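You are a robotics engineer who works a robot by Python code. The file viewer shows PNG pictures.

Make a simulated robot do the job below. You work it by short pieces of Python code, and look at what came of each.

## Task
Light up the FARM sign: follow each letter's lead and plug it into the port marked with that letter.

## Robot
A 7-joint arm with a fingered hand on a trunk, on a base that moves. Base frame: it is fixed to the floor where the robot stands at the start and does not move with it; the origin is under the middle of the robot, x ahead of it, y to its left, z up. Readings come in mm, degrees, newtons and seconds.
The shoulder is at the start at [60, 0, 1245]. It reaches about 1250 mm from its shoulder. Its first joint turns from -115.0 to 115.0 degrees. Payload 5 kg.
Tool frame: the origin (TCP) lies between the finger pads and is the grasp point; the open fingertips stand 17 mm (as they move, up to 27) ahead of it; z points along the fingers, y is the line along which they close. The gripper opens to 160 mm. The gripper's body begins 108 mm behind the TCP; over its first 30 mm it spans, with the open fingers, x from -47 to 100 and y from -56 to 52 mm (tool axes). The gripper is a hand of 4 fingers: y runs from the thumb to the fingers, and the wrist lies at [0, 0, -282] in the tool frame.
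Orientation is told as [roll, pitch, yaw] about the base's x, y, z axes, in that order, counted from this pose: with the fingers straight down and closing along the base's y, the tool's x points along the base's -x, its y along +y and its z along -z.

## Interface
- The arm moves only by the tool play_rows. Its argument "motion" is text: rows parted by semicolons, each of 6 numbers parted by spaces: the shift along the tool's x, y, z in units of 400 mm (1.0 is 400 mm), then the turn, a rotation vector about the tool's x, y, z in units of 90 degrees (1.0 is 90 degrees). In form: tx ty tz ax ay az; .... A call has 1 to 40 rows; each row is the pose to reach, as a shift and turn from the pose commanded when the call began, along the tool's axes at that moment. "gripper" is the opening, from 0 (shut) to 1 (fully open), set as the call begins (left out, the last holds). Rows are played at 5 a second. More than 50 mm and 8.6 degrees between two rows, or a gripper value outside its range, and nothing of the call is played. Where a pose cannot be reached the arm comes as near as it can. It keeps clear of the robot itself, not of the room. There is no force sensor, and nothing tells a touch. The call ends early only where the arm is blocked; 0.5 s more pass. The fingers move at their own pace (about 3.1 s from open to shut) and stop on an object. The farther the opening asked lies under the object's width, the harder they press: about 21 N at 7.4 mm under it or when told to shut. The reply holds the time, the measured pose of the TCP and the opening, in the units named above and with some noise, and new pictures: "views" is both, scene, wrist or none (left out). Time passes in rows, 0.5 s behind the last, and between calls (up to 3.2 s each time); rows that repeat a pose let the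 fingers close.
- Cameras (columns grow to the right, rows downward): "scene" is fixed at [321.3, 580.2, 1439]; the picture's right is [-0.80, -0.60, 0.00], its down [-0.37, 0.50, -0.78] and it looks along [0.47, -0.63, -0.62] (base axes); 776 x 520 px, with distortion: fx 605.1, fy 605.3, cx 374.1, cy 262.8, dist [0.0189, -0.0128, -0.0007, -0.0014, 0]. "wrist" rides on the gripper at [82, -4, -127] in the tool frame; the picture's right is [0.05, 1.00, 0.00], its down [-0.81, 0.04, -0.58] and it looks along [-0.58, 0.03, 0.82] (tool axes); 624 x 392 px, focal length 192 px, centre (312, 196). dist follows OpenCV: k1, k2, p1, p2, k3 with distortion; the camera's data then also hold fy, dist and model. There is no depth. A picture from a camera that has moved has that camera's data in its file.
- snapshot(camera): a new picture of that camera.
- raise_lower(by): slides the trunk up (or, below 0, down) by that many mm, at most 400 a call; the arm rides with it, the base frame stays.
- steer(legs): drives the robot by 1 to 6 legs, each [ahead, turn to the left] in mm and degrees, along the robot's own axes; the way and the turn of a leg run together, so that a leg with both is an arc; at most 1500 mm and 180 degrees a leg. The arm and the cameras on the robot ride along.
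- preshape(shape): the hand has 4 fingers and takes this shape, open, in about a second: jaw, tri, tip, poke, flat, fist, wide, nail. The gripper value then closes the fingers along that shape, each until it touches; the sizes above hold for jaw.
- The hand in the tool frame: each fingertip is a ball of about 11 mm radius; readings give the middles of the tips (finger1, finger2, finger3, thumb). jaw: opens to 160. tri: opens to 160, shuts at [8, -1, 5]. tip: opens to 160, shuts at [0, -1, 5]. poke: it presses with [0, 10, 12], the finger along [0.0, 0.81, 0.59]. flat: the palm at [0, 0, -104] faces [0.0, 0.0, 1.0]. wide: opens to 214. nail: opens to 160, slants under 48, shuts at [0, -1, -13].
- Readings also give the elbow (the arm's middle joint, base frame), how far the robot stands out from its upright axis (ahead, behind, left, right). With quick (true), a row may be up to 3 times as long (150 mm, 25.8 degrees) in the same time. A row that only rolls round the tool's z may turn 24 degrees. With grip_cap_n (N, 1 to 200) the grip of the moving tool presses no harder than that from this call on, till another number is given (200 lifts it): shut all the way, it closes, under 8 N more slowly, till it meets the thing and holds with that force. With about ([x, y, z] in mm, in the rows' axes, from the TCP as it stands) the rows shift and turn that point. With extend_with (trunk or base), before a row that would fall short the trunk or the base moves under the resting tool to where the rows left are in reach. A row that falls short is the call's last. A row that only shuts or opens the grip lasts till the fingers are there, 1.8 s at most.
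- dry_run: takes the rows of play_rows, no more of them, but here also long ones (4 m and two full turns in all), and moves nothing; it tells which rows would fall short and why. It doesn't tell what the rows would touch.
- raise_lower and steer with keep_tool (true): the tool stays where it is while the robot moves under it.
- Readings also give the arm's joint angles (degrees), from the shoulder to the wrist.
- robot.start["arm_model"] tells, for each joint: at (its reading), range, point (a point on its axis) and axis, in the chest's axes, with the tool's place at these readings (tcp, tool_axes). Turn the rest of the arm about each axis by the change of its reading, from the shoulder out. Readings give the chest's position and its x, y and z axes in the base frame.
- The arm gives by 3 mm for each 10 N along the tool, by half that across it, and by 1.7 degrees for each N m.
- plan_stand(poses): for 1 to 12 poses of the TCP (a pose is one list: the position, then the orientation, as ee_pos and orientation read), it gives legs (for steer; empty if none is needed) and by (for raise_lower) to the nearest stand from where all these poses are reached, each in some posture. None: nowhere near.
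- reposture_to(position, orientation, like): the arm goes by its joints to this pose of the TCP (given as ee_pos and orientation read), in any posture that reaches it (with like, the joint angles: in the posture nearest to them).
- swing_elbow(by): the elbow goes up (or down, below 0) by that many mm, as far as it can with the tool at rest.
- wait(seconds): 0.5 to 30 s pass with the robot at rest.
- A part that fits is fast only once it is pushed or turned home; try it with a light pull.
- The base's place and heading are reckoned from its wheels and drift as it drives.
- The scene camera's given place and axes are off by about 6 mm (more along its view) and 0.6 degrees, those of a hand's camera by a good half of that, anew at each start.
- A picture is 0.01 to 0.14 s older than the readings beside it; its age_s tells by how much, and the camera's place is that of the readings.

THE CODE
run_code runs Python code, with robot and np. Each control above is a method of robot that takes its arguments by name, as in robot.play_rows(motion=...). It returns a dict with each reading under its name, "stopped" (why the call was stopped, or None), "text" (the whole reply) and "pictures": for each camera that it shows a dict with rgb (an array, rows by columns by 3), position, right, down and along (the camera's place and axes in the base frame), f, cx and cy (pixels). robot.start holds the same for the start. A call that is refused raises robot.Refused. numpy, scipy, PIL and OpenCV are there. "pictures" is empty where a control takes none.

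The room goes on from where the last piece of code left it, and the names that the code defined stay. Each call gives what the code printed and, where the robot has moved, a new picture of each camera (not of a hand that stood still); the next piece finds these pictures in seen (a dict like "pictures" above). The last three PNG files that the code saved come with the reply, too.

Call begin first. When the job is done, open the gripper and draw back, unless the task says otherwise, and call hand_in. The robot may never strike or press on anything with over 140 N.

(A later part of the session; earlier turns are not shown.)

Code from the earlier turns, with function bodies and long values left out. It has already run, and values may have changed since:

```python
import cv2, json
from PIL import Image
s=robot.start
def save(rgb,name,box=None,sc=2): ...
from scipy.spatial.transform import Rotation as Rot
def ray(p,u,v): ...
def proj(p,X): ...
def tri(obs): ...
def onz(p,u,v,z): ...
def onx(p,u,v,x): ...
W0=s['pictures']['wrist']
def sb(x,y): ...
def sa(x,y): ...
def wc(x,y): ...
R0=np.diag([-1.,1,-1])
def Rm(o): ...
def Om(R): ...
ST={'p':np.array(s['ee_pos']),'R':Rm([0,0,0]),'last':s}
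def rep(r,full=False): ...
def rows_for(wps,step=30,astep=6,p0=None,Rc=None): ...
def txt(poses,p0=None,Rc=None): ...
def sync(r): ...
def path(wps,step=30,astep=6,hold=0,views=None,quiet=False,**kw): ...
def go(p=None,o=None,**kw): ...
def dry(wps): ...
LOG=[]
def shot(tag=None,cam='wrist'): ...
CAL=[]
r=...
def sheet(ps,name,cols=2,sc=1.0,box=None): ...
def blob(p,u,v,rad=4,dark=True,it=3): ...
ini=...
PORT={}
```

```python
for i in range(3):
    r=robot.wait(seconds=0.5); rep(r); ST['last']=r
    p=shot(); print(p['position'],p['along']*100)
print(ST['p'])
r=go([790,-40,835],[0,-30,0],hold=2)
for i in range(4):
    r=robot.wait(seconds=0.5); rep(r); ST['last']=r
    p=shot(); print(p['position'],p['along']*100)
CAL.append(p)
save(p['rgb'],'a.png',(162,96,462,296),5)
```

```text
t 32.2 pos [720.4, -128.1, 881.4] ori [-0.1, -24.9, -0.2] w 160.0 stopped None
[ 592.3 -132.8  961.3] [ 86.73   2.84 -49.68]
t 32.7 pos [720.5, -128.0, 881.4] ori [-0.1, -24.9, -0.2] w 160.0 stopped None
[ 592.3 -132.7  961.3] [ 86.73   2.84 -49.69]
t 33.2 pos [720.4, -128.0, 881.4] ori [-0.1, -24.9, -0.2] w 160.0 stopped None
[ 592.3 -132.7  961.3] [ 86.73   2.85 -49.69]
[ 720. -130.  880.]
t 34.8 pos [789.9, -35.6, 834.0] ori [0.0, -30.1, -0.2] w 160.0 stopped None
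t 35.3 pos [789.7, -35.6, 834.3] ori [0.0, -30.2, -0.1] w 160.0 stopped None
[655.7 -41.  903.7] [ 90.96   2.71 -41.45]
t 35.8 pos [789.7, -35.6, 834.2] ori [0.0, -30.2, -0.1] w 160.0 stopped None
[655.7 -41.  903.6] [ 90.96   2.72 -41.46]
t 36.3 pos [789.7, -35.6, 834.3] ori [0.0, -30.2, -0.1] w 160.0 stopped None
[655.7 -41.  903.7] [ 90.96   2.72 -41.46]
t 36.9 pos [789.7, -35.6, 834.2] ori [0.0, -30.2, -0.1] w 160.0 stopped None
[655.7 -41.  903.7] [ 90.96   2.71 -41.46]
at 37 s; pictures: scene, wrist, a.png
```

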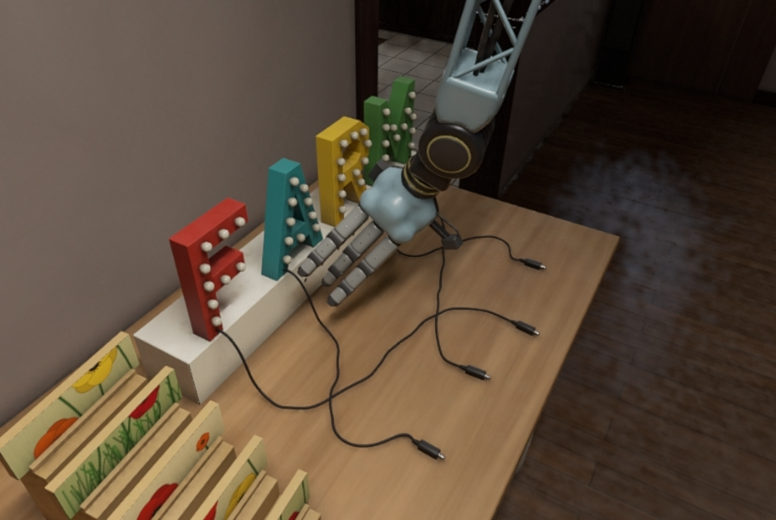

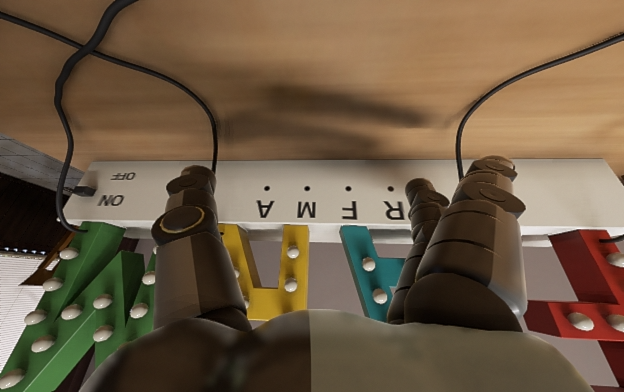

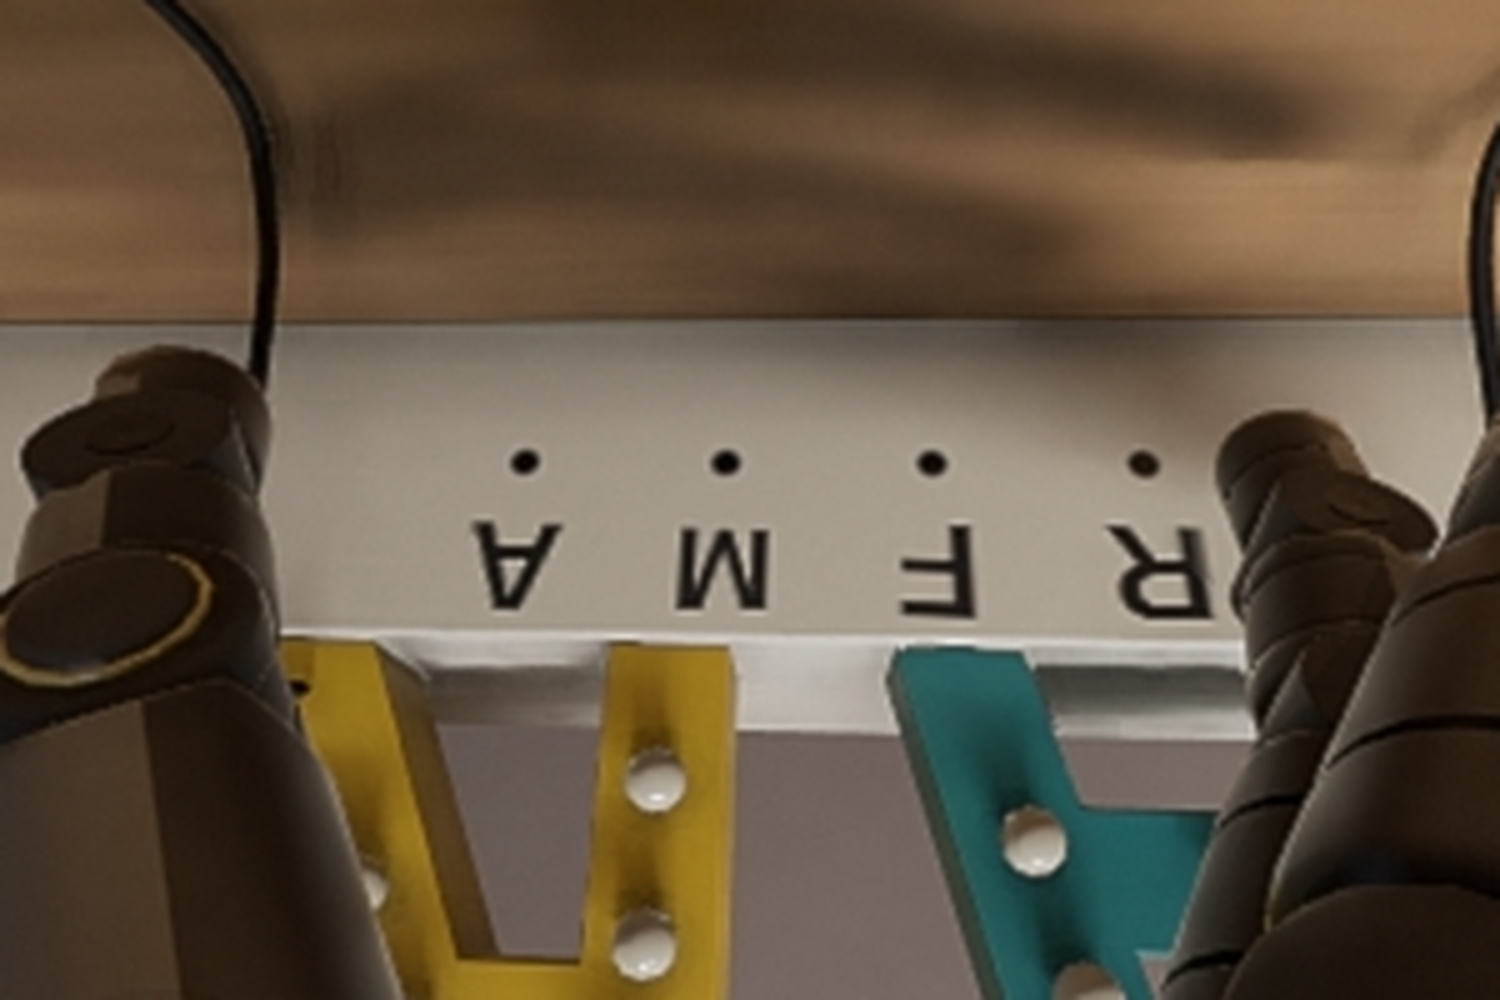

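```python
def shot(tag=None,cam='wrist'):
    r=robot.snapshot(camera=cam)
    p=dict(r['pictures'][cam]); L=ST['last']
    p['ee']=np.array(L['ee_pos']);p['ori']=np.array(L['orientation']);p['tag']=tag;p['cam']=cam;p['tips']=np.array(L['fingertips'])
    p['cp']=ST['p'].copy();p['cR']=ST['R'].copy();p['q']=np.array(L['joint angles'])
    LOG.append(p); return p
for c,(p,o) in zip(CAL,[([560,-200,980],[0,0,0]),([600,-40,960],[0,0,0]),([600,110,960],[0,0,0]),([700,60,900],[0,-15,0]),([720,-30,880],[0,-25,0]),([720,-130,880],[0,-25,0]),([790,-40,835],[0,-30,0])]):
    c['cp']=np.array(p,float);c['cR']=Rm(o)
go([700,-40,880],[0,-15,0])
go([600,20,850],[0,15,0],hold=3);CAL.append(shot('cal'))
go([560,20,805],[0,10,0],hold=3);CAL.append(shot('cal'))
go([560,-60,820],[0,0,0],hold=3);CAL.append(shot('cal'))
sheet(CAL[-3:],'a.png')
save(CAL[-2]['rgb'],'b.png',(232,60,392,220),8)
```

```text
t 38.1 pos [702.3, -37.2, 882.1] ori [-0.3, -15.6, 0.2] w 160.0 stopped None
t 39.8 pos [600.2, 21.9, 848.7] ori [0.1, 14.8, 0.1] w 160.0 stopped None
t 41.1 pos [561.0, 21.7, 804.8] ori [0.0, 10.0, 0.0] w 160.0 stopped None
t 42.4 pos [561.1, -59.9, 821.2] ori [0.2, 0.2, 0.1] w 160.0 stopped None
at 42 s; pictures: scene, wrist, a.png, b.png
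```

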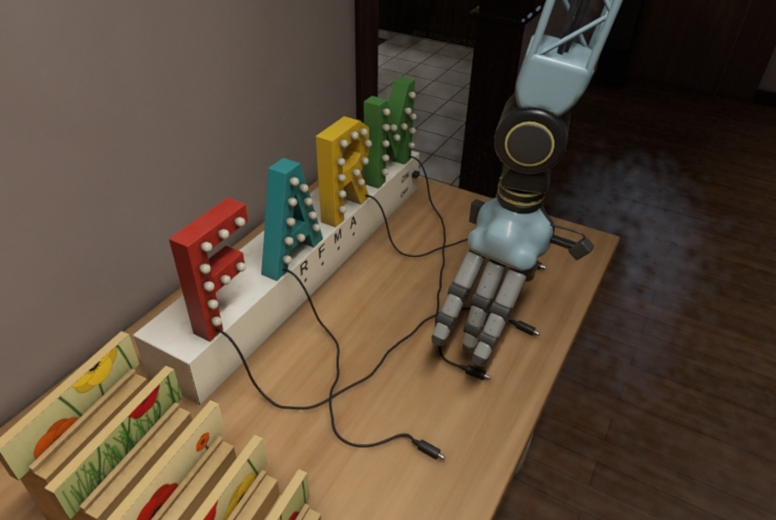

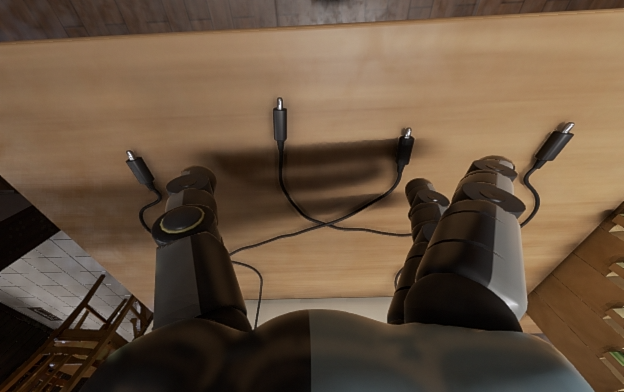

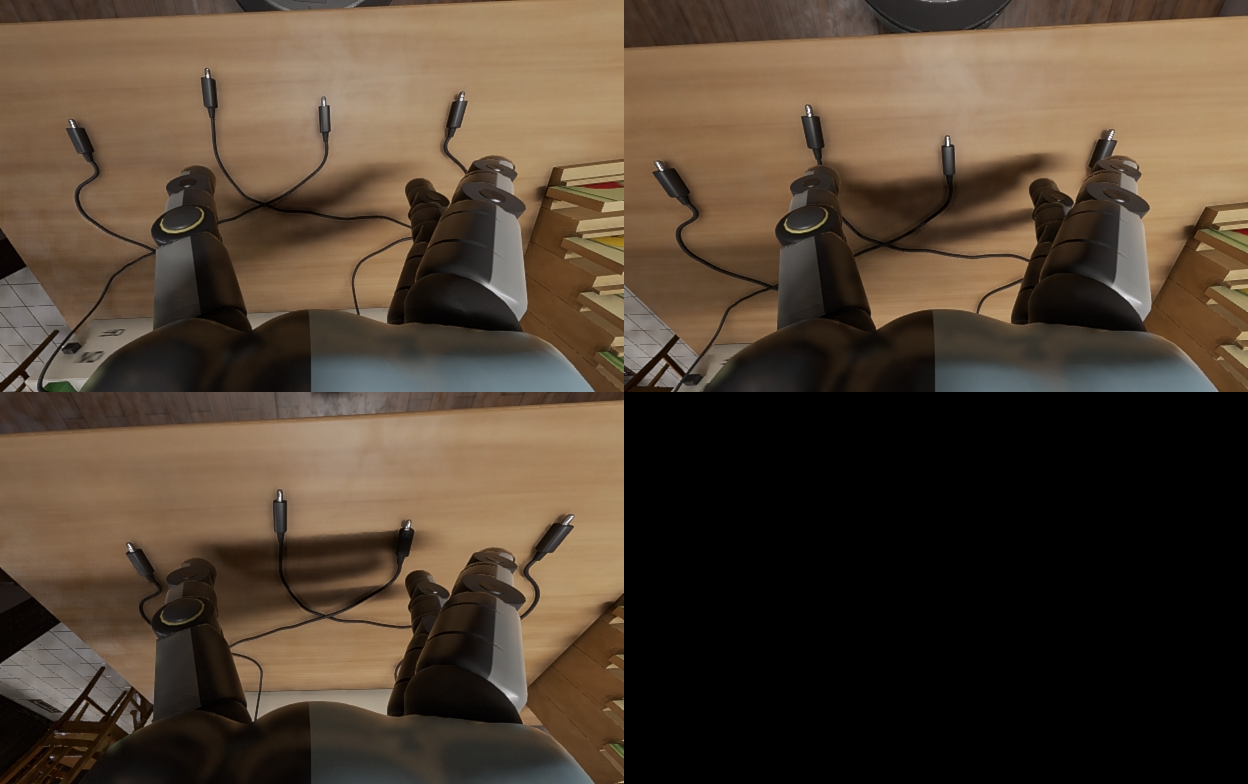

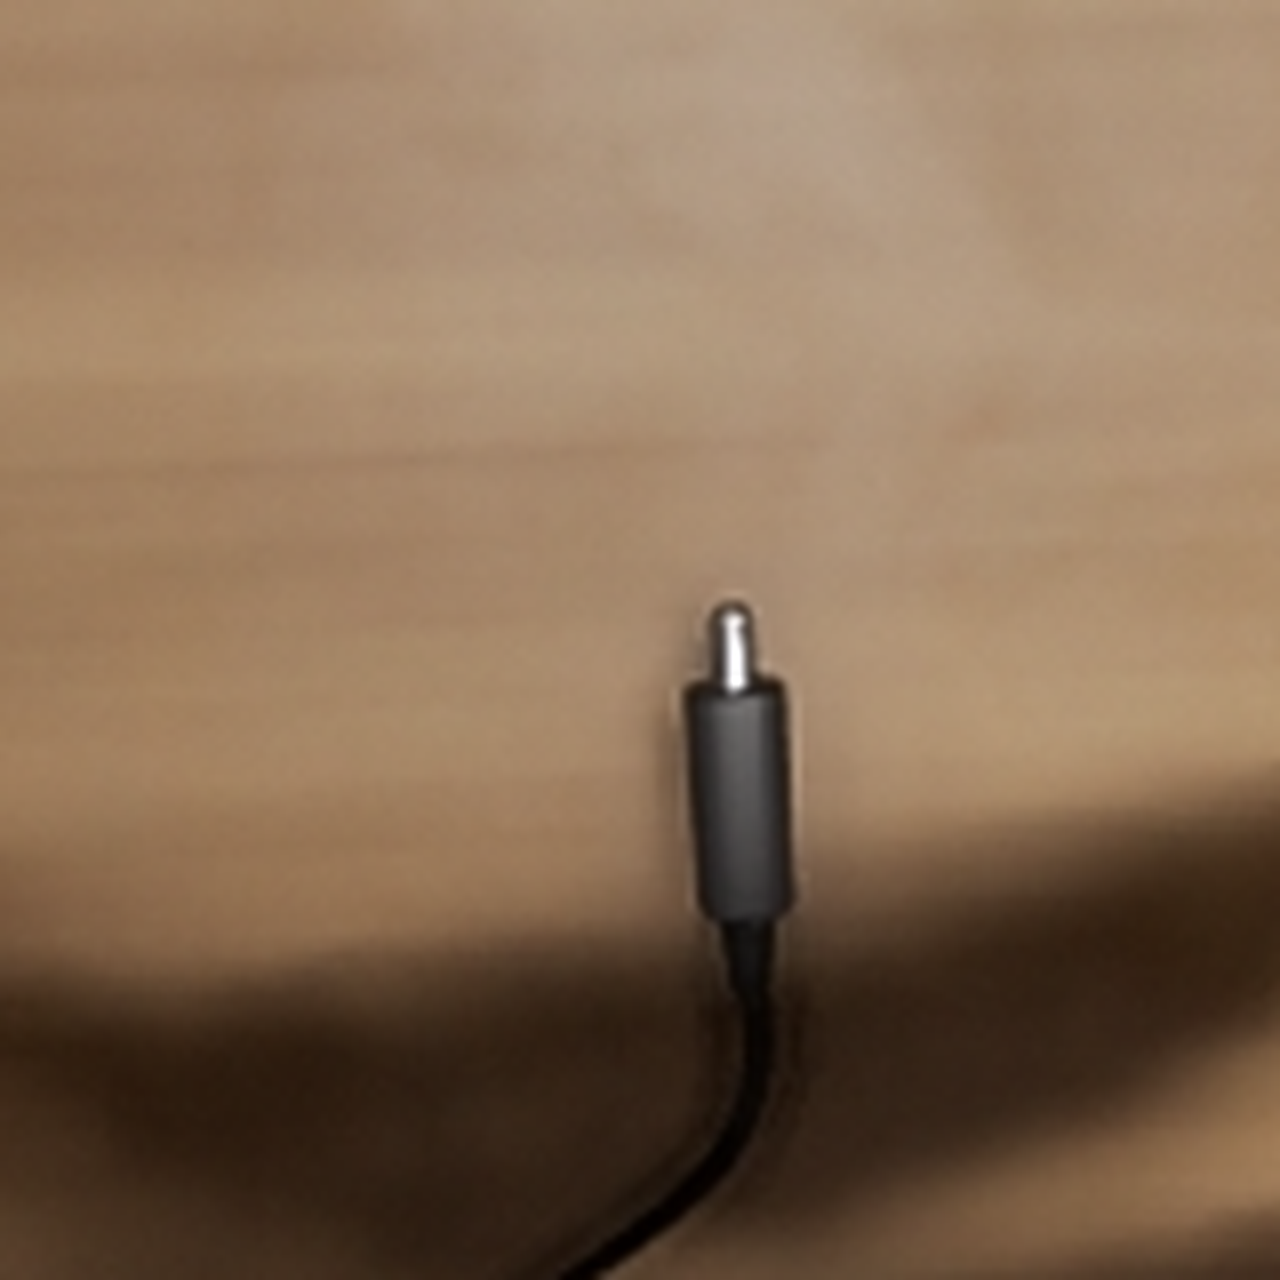

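```python
r=go([580,0,900],[0,0,0]); print(r['joint angles'])
for sg in (1,-1):
    print('yaw sign',sg)
    dry([([580,0,900],Rm([0,0,60*sg])),([580,0,900],Rm([0,0,120*sg])),([580,0,900],Rm([0,-15,180*sg])),([560,20,800],Rm([0,-30,180*sg])),([560,20,780],Rm([0,-35,185*sg]))])
print(robot.dry_run(motion='0 0 0 0 0 0.1').keys())
```

```text
t 43.9 pos [580.8, -0.7, 899.4] ori [0.1, 0.2, 0.1] w 160.0 stopped None
[10.0, 38.8, 11.7, 124.5, -23.2, 18.8, -69.0]
yaw sign 1
would fall short: row 3, 4, 5 (row 3: joint 7 at its end (1 is at the shoulder); short by 0.0 mm and 38.0 degrees; another posture of the arm reaches the last pose; with extend_with the robot looks for a place from which the rows are in reach)
fingertips at the last pose, as now bent (base frame): [[602.0, -97.0, 772.0], [564.0, -69.0, 775.0], [555.0, -104.0, 809.0], [550.0, 113.0, 777.0]]
yaw sign -1
would fall short: row 5 (row 5: joint 7 at its end (1 is at the shoulder); short by 2.0 mm and 44.0 degrees; another posture of the arm reaches the last pose; with extend_with the robot looks for a place from which the rows are in reach)
fingertips at the last pose, as now bent (base frame): [[581.0, -102.0, 772.0], [549.0, -68.0, 775.0], [533.0, -101.0, 809.0], [566.0, 114.0, 777.0]]
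dict_keys(['stopped', 'text', 'every row is in reach', 'fingertips at the last pose, as now bent (base frame)', 'pictures'])
at 44 s; pictures: scene, wrist
```

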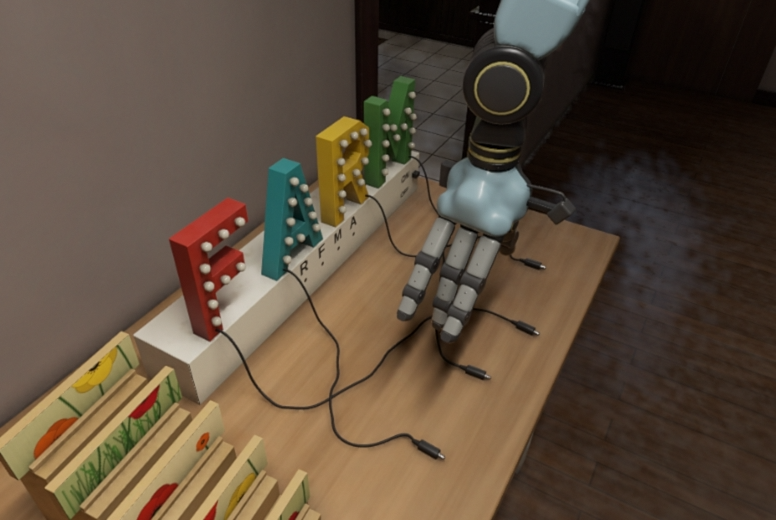

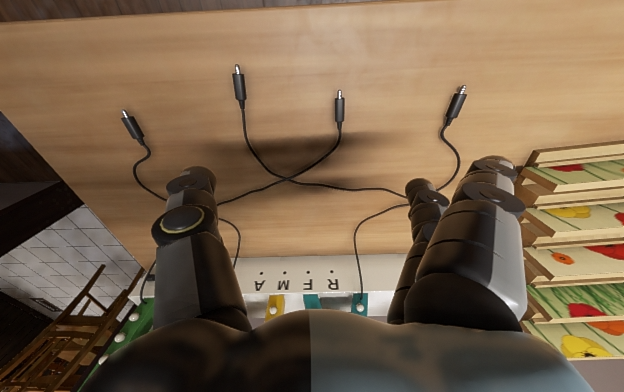

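```python
def txt(poses,p0=None,Rc=None):
    p0=ST['p'] if p0 is None else p0; Rc=ST['R'] if Rc is None else Rc
    out=[];prev=np.zeros(3)
    for p,R in poses:
        rv=Rot.from_matrix(Rc.T@R).as_rotvec();n=np.linalg.norm(rv)
        if n>1e-3:
            alt=rv*(1-2*np.pi/n)
            if np.linalg.norm(alt-prev)<np.linalg.norm(rv-prev): rv=alt
        prev=rv
        out.append(' '.join('%.6f'%x for x in np.r_[Rc.T@(p-p0)/400,rv/(np.pi/2)]))
    return '; '.join(out)
def path(wps,step=30,astep=6,hold=0,views=None,quiet=False,**kw):
    poses=rows_for(wps,step,astep); poses+= [poses[-1]]*hold
    while poses:
        n=1
        while n<min(40,len(poses)) and Rot.from_matrix(ST['R'].T@poses[n][1]).magnitude()<np.radians(120): n+=1
        ch,poses=poses[:n],poses[n:]
        k=dict(kw)
        if views and not poses: k['views']=views
        r=robot.play_rows(motion=txt(ch),**k)
        ST['last']=r
        if r['stopped']:
            print('STOPPED',r['text']); sync(r); return r
        ST['p'],ST['R']=ch[-1]
        if np.linalg.norm(np.array(r['ee_pos'])-ST['p'])>12 or Rot.from_matrix(ST['R'].T@Rm(r['orientation'])).magnitude()>np.radians(4):
            print('OFF',ST['p'],Om(ST['R']),r['text']); return r
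    if not quiet: rep(r)
    return r
CAL.append(shot('cal'))
for p,o in [([600,-20,880],[0,0,-45]),([620,-40,880],[0,0,-90]),([600,-40,880],[0,0,-135]),([560,-40,860],[0,-10,-180]),([540,20,830],[0,-30,-175])]:
    r=go(p,o,hold=3); print(r['joint angles']); CAL.append(shot('cal'))
sheet(CAL[-6:],'a.png')
```

```text
t 46.2 pos [598.7, -19.1, 879.2] ori [-0.1, 0.1, -45.0] w 160.0 stopped None
[4.5, 41.6, 2.8, 121.4, -6.0, 17.3, -41.5]
t 48.5 pos [619.7, -39.3, 880.0] ori [-0.1, 0.1, -89.9] w 160.0 stopped None
[-1.3, 42.9, -6.3, 118.3, 13.2, 19.4, -15.9]
t 50.8 pos [600.9, -36.4, 880.0] ori [0.1, 0.2, -135.0] w 160.0 stopped None
[-8.0, 42.7, -14.3, 121.3, 30.9, 19.3, 13.0]
t 53.2 pos [560.6, -38.4, 858.7] ori [0.1, -9.7, -179.9] w 160.0 stopped None
[-19.9, 49.4, -28.6, 119.3, 41.6, 32.6, 49.6]
t 54.6 pos [539.8, 21.0, 828.6] ori [0.2, -30.2, -175.2] w 160.0 stopped None
[-27.5, 60.8, -31.1, 106.6, 32.3, 54.9, 60.9]
at 55 s; pictures: scene, wrist, a.png
```

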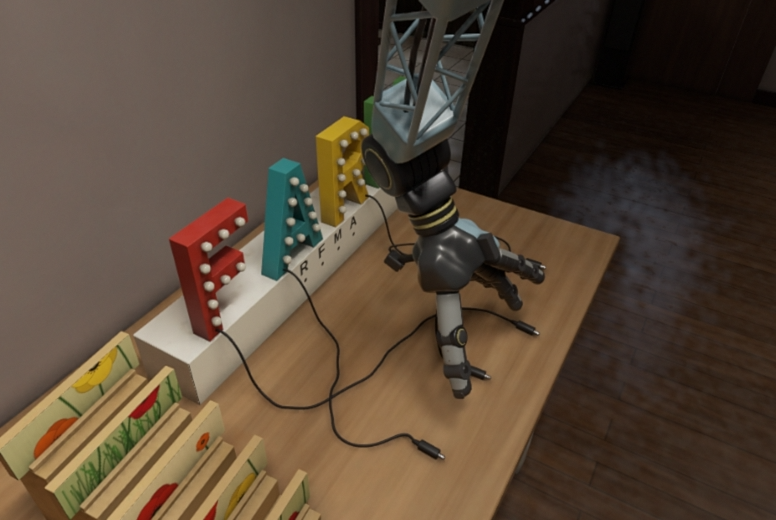

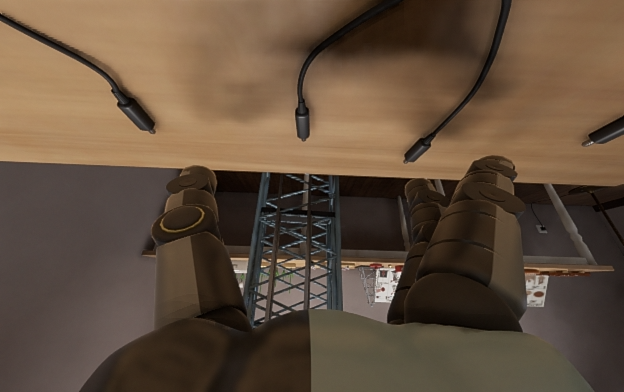

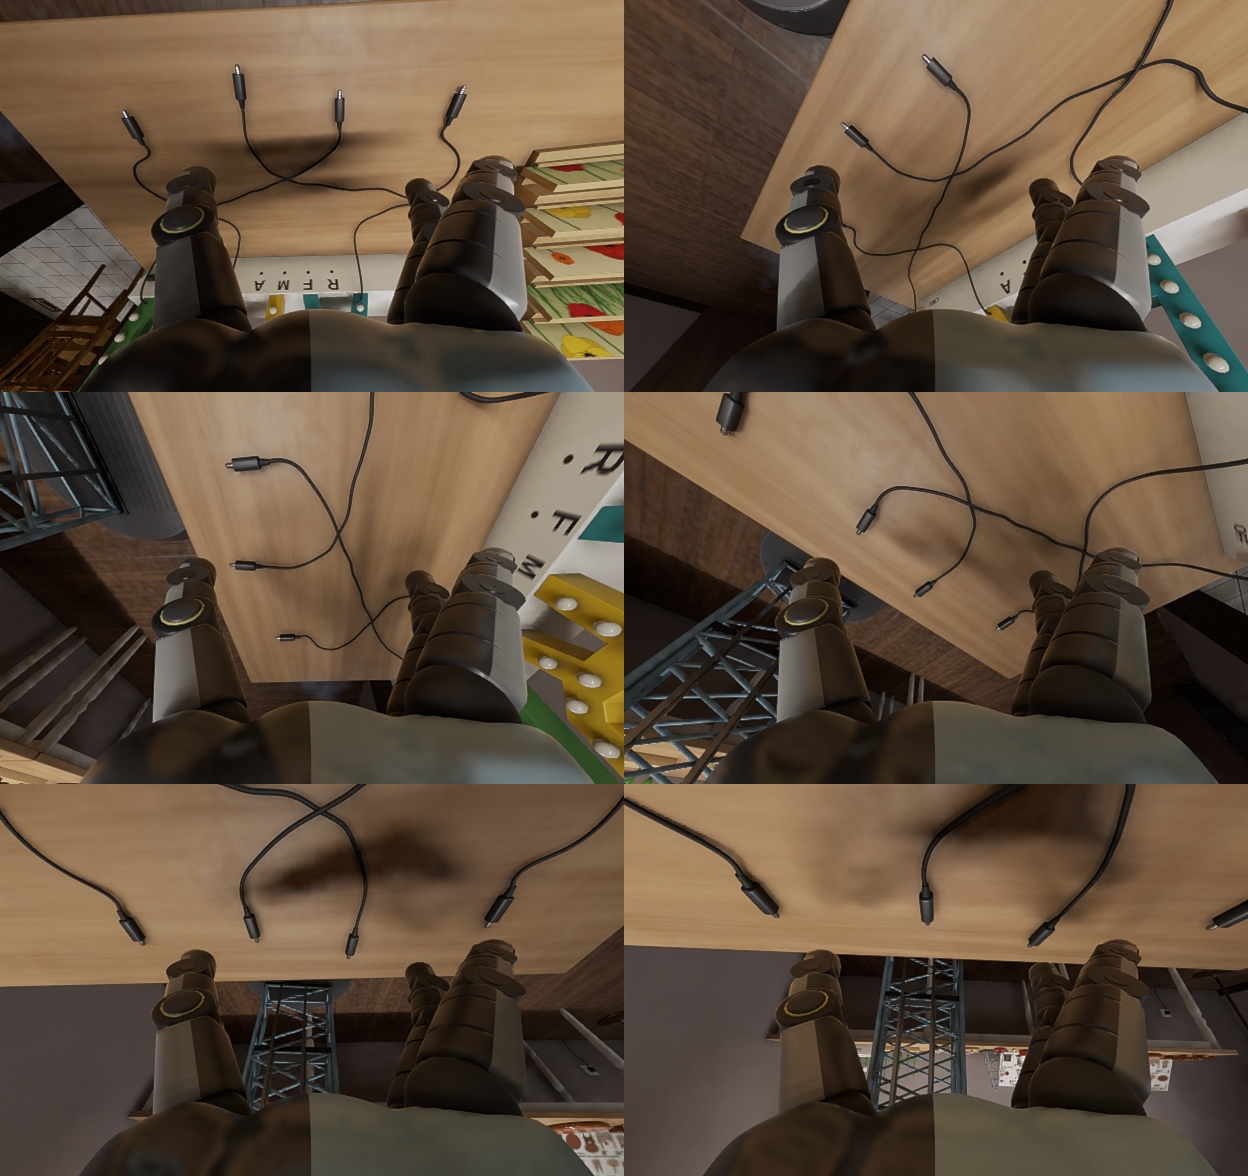

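```python
from scipy.optimize import least_squares
from scipy import ndimage as ndi
def camR(p): return np.stack([p['right'],p['down'],p['along']],1)
def pj(p,X):
    c=(np.atleast_2d(X)-p['position'])@camR(p)
    if 'dist' in p: return np.atleast_2d(proj(p,X))
    return np.stack([p['cx']+p['f']*c[:,0]/c[:,2],p['cy']+p['f']*c[:,1]/c[:,2]],1)
DIM=dict(L=31.,rb=6.2,lt=11.,rt=2.75,lr=10.)
ang=np.linspace(0,2*np.pi,24,endpoint=False)
def plug_parts(c,a,D=None):
    D=D or DIM
    a=a/np.linalg.norm(a);e1=np.cross(a,[0,0,1.]);e1/=np.linalg.norm(e1);e2=np.cross(a,e1)
    ring=lambda s,r: c+a*s+r*(np.outer(np.cos(ang),e1)+np.outer(np.sin(ang),e2))
    h=D['L']/2
    return [np.vstack([ring(h,D['rb']),ring(-h,D['rb'])]),
            np.vstack([ring(h,D['rt']),ring(h+D['lt']-2,D['rt']),ring(h+D['lt']-.7,D['rt']*.75),ring(h+D['lt'],D['rt']*.35)]),
            np.vstack([ring(-h,3.6),ring(-h-D['lr'],2.2)])]
def sdf(p,parts,pix):
    out=np.full(len(pix),1e3)
    for P in parts:
        uv=pj(p,P); H=uv[cv2.convexHull(uv.astype(np.float32),returnPoints=False)[:,0]]
        e=np.roll(H,-1,0)-H;l=np.linalg.norm(e,axis=1);k=l>1e-6;n=np.stack([e[k,1],-e[k,0]],1)/l[k,None];H=H[k]
        if ((H.mean(0)-H)*n).sum(1).mean()>0:n=-n
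        out=np.minimum(out,(pix@n.T-(H*n).sum(1)).max(1))
    return out
def dirv(yaw,pit=0): y,t=np.radians([yaw,pit]);return np.array([np.cos(y)*np.cos(t),np.sin(y)*np.cos(t),np.sin(t)])
def alpha_patch(p,c,a,m=7):
    uv=pj(p,np.vstack(plug_parts(c,a)));lo=np.floor(uv.min(0)-m).astype(int);hi=np.ceil(uv.max(0)+m).astype(int)
    H,W=p['rgb'].shape[:2]
    if lo.min()<0 or hi[0]>=W or hi[1]>=H: return None
    im=p['rgb'][lo[1]:hi[1],lo[0]:hi[0]].astype(float)
    yy,xx=np.mgrid[lo[1]:hi[1],lo[0]:hi[0]];pix=np.stack([xx.ravel(),yy.ravel()],1).astype(float)
    ch=(im[...,0]-im[...,2]).ravel(); R=im[...,0].ravel()
    bg=np.percentile(R,65); 
    al=np.clip((0.85*bg-R)/(0.85*bg-55),0,1); al2=np.clip((0.75-ch/np.percentile(ch,65))/0.5,0,1)
    return pix,np.maximum(al,al2),lo,hi
def fit_plug(p,c0,yaw0,free_dim=False):
    c,yaw=np.array(c0,float),yaw0
    for it,sg in enumerate((2.0,0.5)):
        P=alpha_patch(p,c,dirv(yaw))
        if P is None: return None
        pix,al,lo,hi=P
        def f(x):
            D=dict(DIM)
            if free_dim: D.update(L=x[3],rb=x[4],lt=x[5],rt=x[6])
            d=sdf(p,plug_parts(np.array([x[0],x[1],c0[2]]),dirv(x[2]),D),pix)
            return 1/(1+np.exp(np.clip(d/sg*1.5,-30,30)))-al
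        x0=[c[0],c[1],yaw]+([DIM['L'],DIM['rb'],DIM['lt'],DIM['rt']] if free_dim else [])
        o=least_squares(f,x0,diff_step=None,x_scale=1.0);c=np.array([o.x[0],o.x[1],c0[2]]);yaw=o.x[2]
    return c,yaw,np.sqrt(np.mean(o.fun**2)),o.x[3:]
# initial positions from manual clicks
ini={'R':[(10,131,127),(7,80,141),(9,141,171),(12,287,245)],'F':[(10,239,86),(7,209,93),(9,280,126),(12,245,173)],'M':[(10,340,110),(7,324,118),(9,405,150),(12,245,72),(15,303,123)],'A':[(10,456,106),(7,457,115),(9,553,146),(15,136,115)]}
PL={}
for k,L in ini.items():
    X,e=tri([(CAL[i],u,v) for i,u,v in L]);print(k,X,e);PL[k]=[X,182.]
```

```text
R [ 584.14 -241.04  765.98] [0.89 0.59 0.75 0.84]
F [528.53 -90.74 767.14] [1.16 1.52 2.03 0.65]
M [546.18  30.6  769.9 ] [2.69 1.38 1.86 2.06 0.63]
A [534.17 173.56 770.15] [2.3  1.56 3.03 1.77]
at 55 s; pictures: none, as the robot has not moved
```

```python
VIEWS=[W0]+CAL
W0=dict(W0);W0.update(ee=np.array(s['ee_pos']),ori=np.array(s['orientation']),cp=np.array(s['ee_pos']),cR=Rm([0,0,0]));VIEWS[0]=W0
OBS=[];tiles=[]
for i,p in enumerate(VIEWS):
    for k,(c,yaw) in PL.items():
        if ((c-p['position'])@p['along'])<30: continue
        o=fit_plug(p,np.array([c[0],c[1],768.]),yaw)
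        if o is None: continue
        uv=pj(p,o[0])[0]
        print(i,k,o[0][:2],'%.1f %.3f'%(o[1],o[2]),end=' | ')
        if o[2]<0.16: OBS.append((i,'p'+k,uv,o[1]))
    print()
for i,k in [(9,'M'),(8,'M'),(10,'F'),(13,'M'),(11,'M'),(16,'M')]:
    print(i,k,fit_plug(VIEWS[i],np.r_[PL[k][0][:2],768.],182,True))
```

```text
0 R [ 588.68 -245.86] 186.6 0.150 | 0 F [533.34 -96.67] 177.0 0.123 | 0 M [551.99  26.09] 186.1 0.120 | 0 A [539.42 170.61] 179.1 0.129 | 
1 R [ 595.76 -244.16] 181.9 0.472 | 1 F [532.36 -94.15] 178.1 0.146 | 1 M [551.25  28.27] 186.2 0.141 | 1 A [537.87 172.46] 178.6 0.136 | 
2 R [ 586.49 -239.07] 187.9 0.148 | 2 F [531.12 -90.64] 179.0 0.149 | 2 M [549.56  31.7 ] 187.2 0.142 | 2 A [536.57 175.47] 179.5 0.144 | 
3 R [ 587.33 -234.99] 188.7 0.145 | 3 F [531.04 -86.86] 179.7 0.145 | 3 M [550.1   35.48] 188.1 0.137 | 3 A [537.22 179.53] 180.1 0.140 | 




8 R [ 585.57 -236.15] 189.4 0.191 | 8 F [530.47 -88.79] 179.3 0.167 | 8 M [549.3   32.43] 187.0 0.165 | 8 A [537.44 174.35] 178.2 0.184 | 
9 R [ 586.87 -234.56] 190.0 0.216 | 9 F [531.22 -88.19] 179.7 0.268 | 9 M [556.9   33.63] 187.3 0.506 | 9 A [539.72 176.33] 187.7 0.461 | 
10 R [ 588.63 -237.54] 190.9 0.347 | 10 F [533.39 -92.16] 179.0 0.473 | 10 M [551.29  27.07] 184.2 0.452 | 10 A [537.91 169.69] 177.6 0.194 | 
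11 R [ 586.52 -237.15] 188.7 0.171 | 11 F [530.76 -89.42] 179.2 0.160 | 11 M [549.83  32.59] 187.6 0.303 | 11 A [537.34 175.73] 178.8 0.161 | 
12 R [ 560.24 -266.7 ] 158.0 0.673 | 12 F [532.47 -90.76] 179.6 0.141 | 12 M [551.27  31.3 ] 187.7 0.149 | 
13 R [ 588.52 -236.65] 188.6 0.153 | 13 F [533.76 -90.84] 180.0 0.182 | 13 M [551.06  29.36] 187.7 0.175 | 
14 R [ 585.84 -239.2 ] 188.5 0.162 | 14 F [530.01 -91.59] 179.1 0.149 | 14 M [550.    29.67] 186.4 0.187 | 
15 R [ 584.73 -238.23] 188.6 0.216 | 15 F [529.12 -90.6 ] 179.1 0.173 | 15 M [551.12  30.75] 186.5 0.264 | 15 A [537.14 171.99] 177.9 0.199 | 
16 F [533.63 -89.4 ] 179.1 0.288 | 16 M [547.18  31.33] 187.3 0.216 | 16 A [536.58 172.19] 177.5 0.207 | 
9 M None
8 M (array([548.56,  32.36, 768.  ]), np.float64(187.09729708870267), np.float64(0.14022603975285702), array([31.28,  5.86,  8.27,  2.5 ]))
10 F (array([838.07, -96.93, 768.  ]), np.float64(179.10276435570535), np.float64(0.4350071729948745), array([631.21,   6.42,   9.41,   6.02]))
13 M (array([550.23,  29.3 , 768.  ]), np.float64(187.50010333669672), np.float64(0.15657082849831644), array([30.94,  5.89,  8.55,  2.33]))
11 M (array([547.53,  32.27, 768.  ]), np.float64(187.4850157003478), np.float64(0.29149992048915385), array([28.11,  5.99,  8.55,  2.51]))
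16 M (array([546.98,  31.34, 768.  ]), np.float64(187.3355407999274), np.float64(0.19739553193688655), array([34.27,  5.78,  8.  ,  2.24]))
at 55 s; pictures: none, as the robot has not moved
```

```python
DIM.update(L=31,rb=6.0,lt=9.5,rt=2.75)
def alpha_patch(p,c,a,m=9):
    parts=plug_parts(c,a)
    uv=pj(p,np.vstack(parts));lo=np.floor(uv.min(0)-m).astype(int);hi=np.ceil(uv.max(0)+m).astype(int)
    H,W=p['rgb'].shape[:2]
    if lo.min()<0 or hi[0]>=W or hi[1]>=H: return None
    im=p['rgb'][lo[1]:hi[1],lo[0]:hi[0]].astype(float)
    yy,xx=np.mgrid[lo[1]:hi[1],lo[0]:hi[0]];pix=np.stack([xx.ravel(),yy.ravel()],1).astype(float)
    ch=im[...,0]-im[...,2]; sat=ch/(im[...,0]+10)
    good=ndi.binary_erosion(sat>0.28,iterations=2,border_value=1).astype(float)
    bg=ndi.gaussian_filter(ch*good,3)/(ndi.gaussian_filter(good,3)+1e-9)
    al=np.clip((0.9-ch/np.maximum(bg,5))/0.75,0,1); al[good>0]=0
    return pix,al.ravel(),lo,hi
OBS=[]
for i,p in enumerate(VIEWS):
    for k,(c,yaw) in PL.items():
        if ((c-p['position'])@p['along'])<30: continue
        c=np.array([c[0]+3,c[1],768.])
        o=fit_plug(p,c,{'R':188.5,'F':179,'M':187,'A':178.5}[k])
        if o is None: continue
        uv=pj(p,o[0])[0]
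        print(i,k,o[0][:2],'%.1f %.3f'%(o[1],o[2]),end=' | ')
        if o[2]<0.13: OBS.append((i,'p'+k,uv))
    print()
for i,k in [(9,'M'),(8,'M'),(10,'F'),(13,'M'),(11,'M'),(16,'M')]:
    print(i,k,fit_plug(VIEWS[i],np.r_[PL[k][0][:2]+[3,0],768.],182,True))
for i,p in enumerate(VIEWS):
    for k,X in PORT.items():
        if ((X-p['position'])@p['along'])<30: continue
        uv=pj(p,X)[0]
        if not(8<uv[0]<616 and 8<uv[1]<384): continue
        dist=(X-p['position'])@p['along']
        b=blob(p,*uv,rad=int(max(3,min(9,900/dist))),it=5)
        if b is None: continue
        ring=p['rgb'][int(b[1])-4:int(b[1])+5,int(b[0])-6:int(b[0])+7].reshape(-1,3)
        if np.percentile(ring[:,2],35)>90 and np.hypot(*(b-uv))<3.5: OBS.append((i,k,np.array(b))); print(i,k,np.array(b)-uv,end=';')
```

```text
0 R [ 586.91 -246.23] 185.2 0.069 | 0 F [530. -96.] 177.0 0.101 | 0 M [548.73  26.69] 187.5 0.104 | 0 A [536.42 172.39] 181.9 0.124 | 
1 R [ 585.59 -243.31] 186.7 0.092 | 1 F [531.   -93.98] 177.9 0.072 | 1 M [549.4   28.78] 187.2 0.091 | 1 A [536.26 174.33] 181.5 0.123 | 
2 R [ 585.66 -239.78] 187.2 0.108 | 2 F [530.28 -90.68] 179.0 0.097 | 2 M [548.16  31.58] 186.8 0.093 | 2 A [535.25 176.39] 181.0 0.103 | 
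3 R [ 586.47 -236.42] 187.4 0.110 | 3 F [530.89 -87.42] 179.5 0.099 | 3 M [548.53  34.94] 187.4 0.099 | 3 A [536.73 179.64] 180.6 0.104 | 




8 R [ 584.76 -237.71] 187.4 0.149 | 8 F [530.36 -89.1 ] 179.5 0.134 | 8 M [555.16  32.74] 189.1 0.238 | 8 A [536.79 175.5 ] 178.8 0.161 | 
9 R [ 586.17 -237.23] 188.6 0.209 | 9 F [530.87 -88.8 ] 179.3 0.140 | 9 M [549.05  32.7 ] 187.7 0.118 | 9 A [537.59 178.09] 187.5 0.355 | 
10 R [ 586.14 -239.75] 187.5 0.155 | 10 F [531.21 -92.21] 179.1 0.138 | 10 M [550.31  29.03] 187.6 0.162 | 10 A [537.7  172.22] 178.3 0.239 | 
11 R [ 585.68 -238.23] 187.6 0.096 | 11 F [530.22 -89.62] 178.8 0.102 | 11 M [548.17  32.39] 187.5 0.113 | 11 A [535.51 177.15] 180.5 0.127 | 
12 R [ 570.15 -260.76] 179.5 0.567 | 12 F [531.66 -91.32] 179.1 0.091 | 12 M [550.3   31.13] 188.1 0.123 | 
13 R [ 585.24 -238.24] 187.1 0.098 | 13 F [530.78 -91.41] 180.2 0.119 | 13 M [549.37  27.06] 180.4 0.231 | 
14 R [ 581.96 -240.82] 188.2 0.092 | 14 F [527.79 -92.05] 180.1 0.097 | 14 M [548.72  29.7 ] 186.8 0.150 | 
15 R [ 583.16 -239.93] 188.9 0.162 | 15 F [528.79 -90.75] 179.2 0.138 | 15 M [547.54  31.13] 187.2 0.147 | 15 A [534.3  174.45] 177.7 0.177 | 
16 F [523.72 -91.39] 182.3 0.163 | 16 M [544.97  31.2 ] 187.5 0.178 | 16 A [531.37 175.22] 176.5 0.219 | 
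9 M (array([547.66,  32.51, 768.  ]), np.float64(187.43736867765162), np.float64(0.05515236986879141), array([26.68,  5.65,  8.89,  2.51]))
8 M (array([553.57,  32.68, 768.  ]), np.float64(187.72739777231948), np.float64(0.19509094233112925), array([24.39,  4.95, 12.85,  0.75]))
10 F (array([528.97, -92.18, 768.  ]), np.float64(178.8967052048354), np.float64(0.10486465445334493), array([26.74,  5.72,  8.72,  2.42]))
13 M (array([545.1 ,  27.44, 768.  ]), np.float64(182.31249113904036), np.float64(0.1296938518970885), array([22.62,  4.64,  7.19,  1.98]))
11 M (array([546.84,  32.23, 768.  ]), np.float64(187.38753403738335), np.float64(0.046681712933045225), array([26.13,  5.83,  8.94,  2.46]))
16 M (array([543.77,  31.  , 768.  ]), np.float64(187.32643190622576), np.float64(0.1513147039943224), array([28.53,  5.52,  7.49,  2.25]))
1 A [-0.56 -0.38];1 M [-0.56 -0.34];1 F [-0.56 -0.56];2 A [ 0.34 -0.76];2 M [ 0.35 -0.74];2 F [ 0.36 -0.99];2 R [-0.   -0.89];3 M [ 1.13 -0.5 ];3 F [ 0.87 -0.6 ];3 R [ 0.57 -0.36];4 A [0.46 1.02];4 M [0.5  0.91];4 F [0.07 0.84];4 R [-0.41  0.96];5 A [0.25 0.6 ];5 M [0.22 0.54];5 F [0.07 0.41];5 R [-0.4   0.66];6 A [0.07 0.98];6 M [-0.01  0.95];6 F [-0.09  0.87];7 A [1.2  2.84];7 M [1.02 2.81];7 F [0.6  2.81];7 R [-0.09  3.24];11 A [ 0.62 -0.71];11 M [ 0.63 -0.86];11 F [ 0.53 -0.92];11 R [ 0.14 -0.84];12 A [-0.03  0.31];12 M [0.05 0.22];
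at 55 s; pictures: none, as the robot has not moved
```

```python
DIM.update(L=26.5,rb=5.8,lt=9.2,rt=2.5)
OBS=[o for o in OBS if not o[1].startswith('p')]
PL={'R':[np.array([584.,-239,768]),187.5],'F':[np.array([529.,-91,768]),179.2],'M':[np.array([547.,31,768]),187.4],'A':[np.array([534.,175,768]),180.5]}
for i,p in enumerate(VIEWS):
    for k,(c,yaw) in PL.items():
        if ((c-p['position'])@p['along'])<30: continue
        o=fit_plug(p,c,yaw)
        if o is None: continue
        if o[2]<0.12: OBS.append((i,'p'+k,pj(p,o[0])[0]))
print(len(OBS),sorted(set((i) for i,k,_ in OBS)))
Rtc0=Rm(W0['ori']).T@camR(W0)
Rtc0=Rot.from_matrix(np.array([Rm(p['ori']).T@camR(p) for p in VIEWS])).mean().as_matrix()
ttc0=np.mean([Rm(p['ori']).T@(p['position']-p['ee']) for p in VIEWS],0);print(ttc0)
def toolpose(p,src):
    if src=='cam': R=camR(p)@Rtc0.T; return p['position']-R@ttc0,R
    if src=='ee': return p['ee'],Rm(p['ori'])
    if src=='cmd': return p['cp'],p['cR']
    L=[toolpose(p,x) for x in src.split('+')]
    return np.mean([l[0] for l in L],0),Rot.from_matrix(np.array([l[1] for l in L])).mean().as_matrix()
keys=['A','M','F','R','pA','pM','pF','pR']
X0=np.array([PORT[k] for k in 'AMFR']+[PL[k][0] for k in 'AMFR'])
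def BA(src,freef=True,sig=None):
    TP=[toolpose(p,src) for p in VIEWS];n=len(VIEWS)
    def f(x):
        Rc=Rtc0@Rot.from_rotvec(np.radians(x[:3])).as_matrix();tc=ttc0+x[3:6];ff=192.5*(1+x[6]/100*freef);X=x[7:31].reshape(8,3)
        res=[]
        for i,k,uv in OBS:
            p,R=TP[i]
            if sig: d=x[31+6*i:37+6*i];p=p+d[:3]*sig[0];R=Rot.from_rotvec(np.radians(d[3:]*sig[1])).as_matrix()@R
            c=(X[keys.index(k)]-p-R@tc)@(R@Rc)
            res+=list((np.array([311.5,195.5])+ff*c[:2]/c[2]-uv)/0.25)
        return np.r_[res,x[:3]/1,x[3:6]/5,x[6]/2,x[31:]]
    o=least_squares(f,np.r_[np.zeros(7),X0.ravel(),np.zeros(6*n if sig else 0)],loss='soft_l1',f_scale=2)
    print(src,'rms px %.3f'%(0.25*np.sqrt(np.mean(o.fun[:2*len(OBS)]**2))),o.x[:7]);return o
for src in ['cam','ee','cmd','cam+ee','cam+ee+cmd']:
    o=BA(src)
print(o.x[7:31].reshape(8,3))
```

```text
62 [0, 1, 2, 3, 4, 5, 6, 7, 8, 9, 10, 11, 12, 13, 14, 15]
[  82.08   -4.47 -127.89]
cam rms px 0.415 [-0.38 -0.1  -0.17  2.82 -0.57  2.61 -1.5 ]
ee rms px 0.516 [-0.32  0.08 -0.23  5.44 -0.42 -3.18  0.22]
cmd rms px 0.656 [-0.24 -0.18 -0.2   2.84 -0.73 -1.09 -1.2 ]
cam+ee rms px 0.343 [-0.34 -0.01 -0.19  4.22 -0.59 -0.04 -0.66]
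cam+ee+cmd rms px 0.350 [-0.31 -0.09 -0.19  3.69 -0.54 -0.37 -0.89]
[[ 858.63  -89.97  801.73]
 [ 853.89  -42.06  801.72]
 [ 848.71    5.77  801.92]
 [ 843.8    53.52  801.98]
 [ 532.14  178.47  765.68]
 [ 545.88   31.94  765.54]
 [ 527.01  -92.38  765.6 ]
 [ 583.69 -244.49  766.01]]
at 55 s; pictures: none, as the robot has not moved
```

```python
o=BA('cam+ee+cmd',freef=False,sig=(0.5,0.06)); print(o.x[7:31].reshape(8,3))
o=BA('cam+ee+cmd',freef=True,sig=(0.5,0.06)); print(o.x[7:31].reshape(8,3))
print(o.x[31:].reshape(-1,6)[:,:3].T*.5)
print(np.array([toolpose(p,'cam+ee')[0]-p['cp'] for p in VIEWS]).T)
print(np.array([toolpose(p,'cam')[0]-p['ee'] for p in VIEWS]).T)
print(np.array([Om(toolpose(p,'cam+ee')[1])-Om(p['cR']) for p in VIEWS]).T)
# CW turn dry run
dry([([560,0,840],Rm([0,-35,y])) for y in (-220,-265,-310,-355)]+[([800,-42,810],Rm([0,-35,-354]))])
dry([([560,0,840],Rm([0,-35,y])) for y in (-130,-85,-40,5)]+[([800,-42,810],Rm([0,-35,6]))])
```

```text
cam+ee+cmd rms px 0.110 [-0.15 -0.06 -0.17  4.29 -0.37 -3.93 -0.  ]
[[ 858.14  -89.66  802.6 ]
 [ 853.71  -41.78  802.47]
 [ 848.66    6.12  802.69]
 [ 843.02   53.71  803.27]
 [ 532.39  178.88  767.32]
 [ 545.8    32.16  767.1 ]
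 [ 527.14  -92.17  767.19]
 [ 583.98 -244.17  767.28]]
cam+ee+cmd rms px 0.108 [-0.13 -0.12 -0.14  3.18 -0.14 -2.08 -0.69]
[[ 858.06  -89.86  802.42]
 [ 853.56  -41.97  802.34]
 [ 848.57    5.91  802.55]
 [ 843.24   53.57  802.94]
 [ 532.48  179.    766.75]
 [ 545.79   32.17  766.65]
 [ 527.05  -92.1   766.68]
 [ 583.74 -244.38  766.76]]
[[-0.07  0.01 -0.03  0.65 -0.26  0.06  0.07  0.04  0.6  -0.69  0.09  0.22 -0.86  0.02  0.19 -0.18  0.  ]
 [ 0.11  0.15  0.03  0.09 -0.46  1.03 -0.09 -0.05 -0.12 -0.08  0.26 -0.3  -0.48  0.39  0.21 -0.5   0.  ]
 [ 0.04 -0.18  0.81 -0.13 -0.12  0.19  0.16 -0.45  0.   -0.3  -0.01  0.65 -0.3  -0.24 -0.14  0.25  0.  ]]
[[ 0.05 -0.1   0.51  0.77 -2.51 -0.8   0.51  0.36 -0.46  0.52  1.18  0.31 -0.91 -0.2   0.51  0.7  -1.17]
 [-0.15  0.47 -0.54  2.3  -1.28  1.4   1.66  3.69  1.3   1.67 -0.42 -0.41  0.72  0.66  2.56  0.77  0.42]
 [-0.85 -1.07  1.28  1.23  1.07 -0.15  0.65 -0.65 -1.06  0.35  0.7   0.46 -0.05 -1.41  0.09 -1.04 -1.52]]
[[ 0.1   0.4  -2.58 -0.26  0.99 -1.01  0.23  1.31 -1.33 -0.95  0.17 -0.97  0.77  0.2  -0.78  0.19 -1.94]
 [-0.3  -0.67  0.72  0.61 -1.16  0.4  -0.48 -1.42 -1.2  -0.07 -1.05  0.58 -0.35 -0.08 -2.08 -1.65 -1.15]
 [-1.7  -0.35  1.17  0.85  1.55 -0.1  -1.5   0.3   0.48  1.09 -1.    2.13  1.5  -2.82  0.18  0.53 -0.24]]
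[[-0.03 -0.05 -0.06 -0.05 -0.16 -0.   -0.02 -0.02  0.02 -0.07  0.11  0.06 -0.07 -0.06  0.1   0.09  0.11]
 [-0.03  0.02  0.01 -0.01  0.19  0.14  0.09 -0.21 -0.2  -0.    0.17  0.2   0.12  0.09  0.22  0.26 -0.16]
 [ 0.01 -0.02  0.03 -0.02 -0.16 -0.14 -0.18 -0.13  0.1  -0.01  0.1   0.14 -0.02  0.14 -0.    0.08 -0.21]]
every row is in reach
fingertips at the last pose, as now bent (base frame): [[756.0, 76.0, 803.0], [794.0, 49.0, 805.0], [803.0, 84.0, 840.0], [812.0, -133.0, 807.0]]
every row is in reach
fingertips at the last pose, as now bent (base frame): [[756.0, 76.0, 803.0], [794.0, 49.0, 805.0], [803.0, 84.0, 840.0], [812.0, -133.0, 807.0]]
at 55 s; pictures: scene, wrist
```

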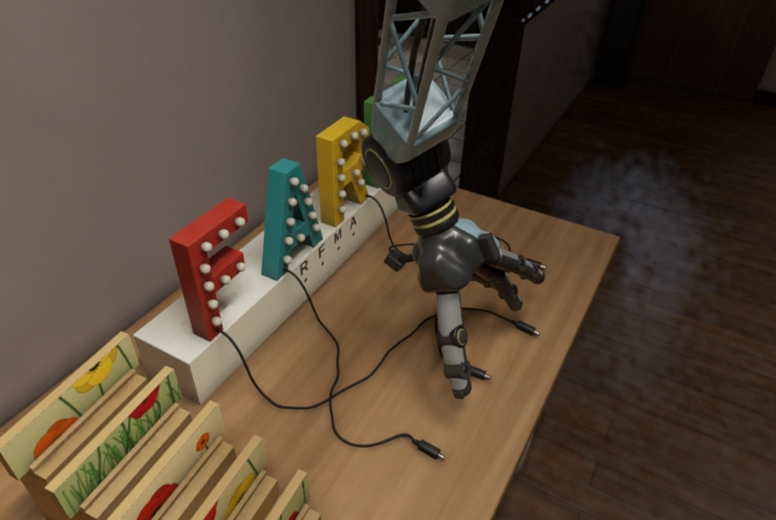

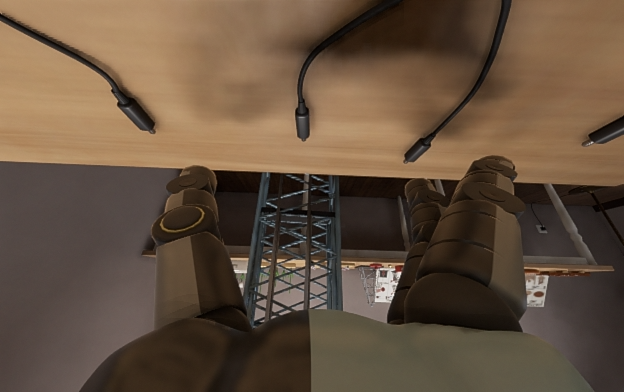

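```python
RC=Rtc0@Rot.from_rotvec(np.radians([-0.14,-0.09,-0.155])).as_matrix(); TC=ttc0+np.array([3.7,-0.25,-3.0]); FF=191.85
def cal(p,src='cam+ee+cmd',pose=None):
    t,R=pose if pose is not None else toolpose(p,src); Rc=R@RC
    return dict(rgb=p['rgb'],position=t+R@TC,right=Rc[:,0],down=Rc[:,1],along=Rc[:,2],f=FF,cx=311.5,cy=195.5,t=t,R=R)
def toolcam(p): return cal(p,pose=(np.zeros(3),np.eye(3)))
PORT={'A':np.array([858.15,-89.8,802.6]),'M':np.array([853.4,-41.95,802.6]),'F':np.array([848.5,5.85,802.6]),'R':np.array([843.5,53.65,802.6])}
PL={'A':[np.array([532.4,179,767.]),180.5],'M':[np.array([545.8,32.2,767.]),187.4],'F':[np.array([527.1,-92.1,767.]),179.2],'R':[np.array([583.9,-244.3,767.]),187.5]}
def RH(yaw,tilt,roll): return (Rot.from_euler('z',yaw,degrees=True)*Rot.from_euler('x',roll,degrees=True)*Rot.from_euler('y',-tilt,degrees=True)).as_matrix()@R0
PIN=np.array([0,-1.6,4.7])
def gop(P,R,**kw): return go(np.array(P)-R@PIN,R,**kw)
def zoom(p,name,c=(312,186),w=70,h=50,sc=9,marks=None,gain=1.0):
    box=(int(c[0]-w),int(c[1]-h),int(c[0]+w),int(c[1]+h))
    im=np.array(Image.fromarray(p['rgb']).crop(box).resize((2*w*sc,2*h*sc),Image.BICUBIC))
    if gain!=1: im=(255*(im/255.)**(1/gain)).astype(np.uint8)
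    im=np.ascontiguousarray(im)
    for m in (marks or []):
        q=(np.atleast_2d(m)-box[:2]+.5)*sc
        if len(q)==1: cv2.drawMarker(im,tuple(int(x) for x in q[0]),(0,255,0),cv2.MARKER_CROSS,14,1)
        else: cv2.polylines(im,[cv2.convexHull(q.astype(np.int32))],True,(0,255,255),1)
    if name: Image.fromarray(im).save(name)
    return im
def ballpts(c,cam,r=11):
    d=c-cam['position'];n=np.linalg.norm(d);d=d/n;e1=np.cross(d,[0,1,0.]);e1/=np.linalg.norm(e1);e2=np.cross(d,e1)
    return pj(cam,c+r/np.sqrt(1-(r/n)**2)*(np.outer(np.cos(ang),e1)+np.outer(np.sin(ang),e2)))
r=go(gripper=30/160,hold=8);print(r['fingertips'])
c,yaw=PL['M'];Rg=RH(yaw+4,33,4.5);G=c-6*dirv(yaw)+[0,0,5.7]
r=gop(G+[0,0,15],Rg,step=15,hold=3);print(r['fingertips'])
p=shot();q=cal(p);tcam=toolcam(p)
print(fit_plug(q,c,yaw))
zoom(p,'a.png',marks=[pj(q,P) for P in plug_parts(c,dirv(yaw))]+[ballpts(p['tips'][i],tcam) for i in (1,3)],gain=1.5)
```

```text
t 59.2 pos [539.8, 20.7, 828.8] ori [0.2, -30.2, -175.2] w 30.3 stopped None
[[29.4, 124.1, -14.9], [-0.5, 24.7, 6.0], [-30.5, 125.2, -15.2], [-0.5, -28.1, 4.1]]
t 60.5 pos [554.2, 34.9, 791.5] ori [5.2, -32.9, -171.5] w 30.3 stopped None
[[29.4, 124.1, -14.9], [-0.5, 24.7, 6.0], [-30.5, 125.2, -15.2], [-0.5, -28.1, 4.1]]
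(array([547.64,  31.68, 767.  ]), np.float64(188.2500757631713), np.float64(0.1700914626402243), array([], dtype=float64))
at 61 s; pictures: scene, wrist, a.png
```

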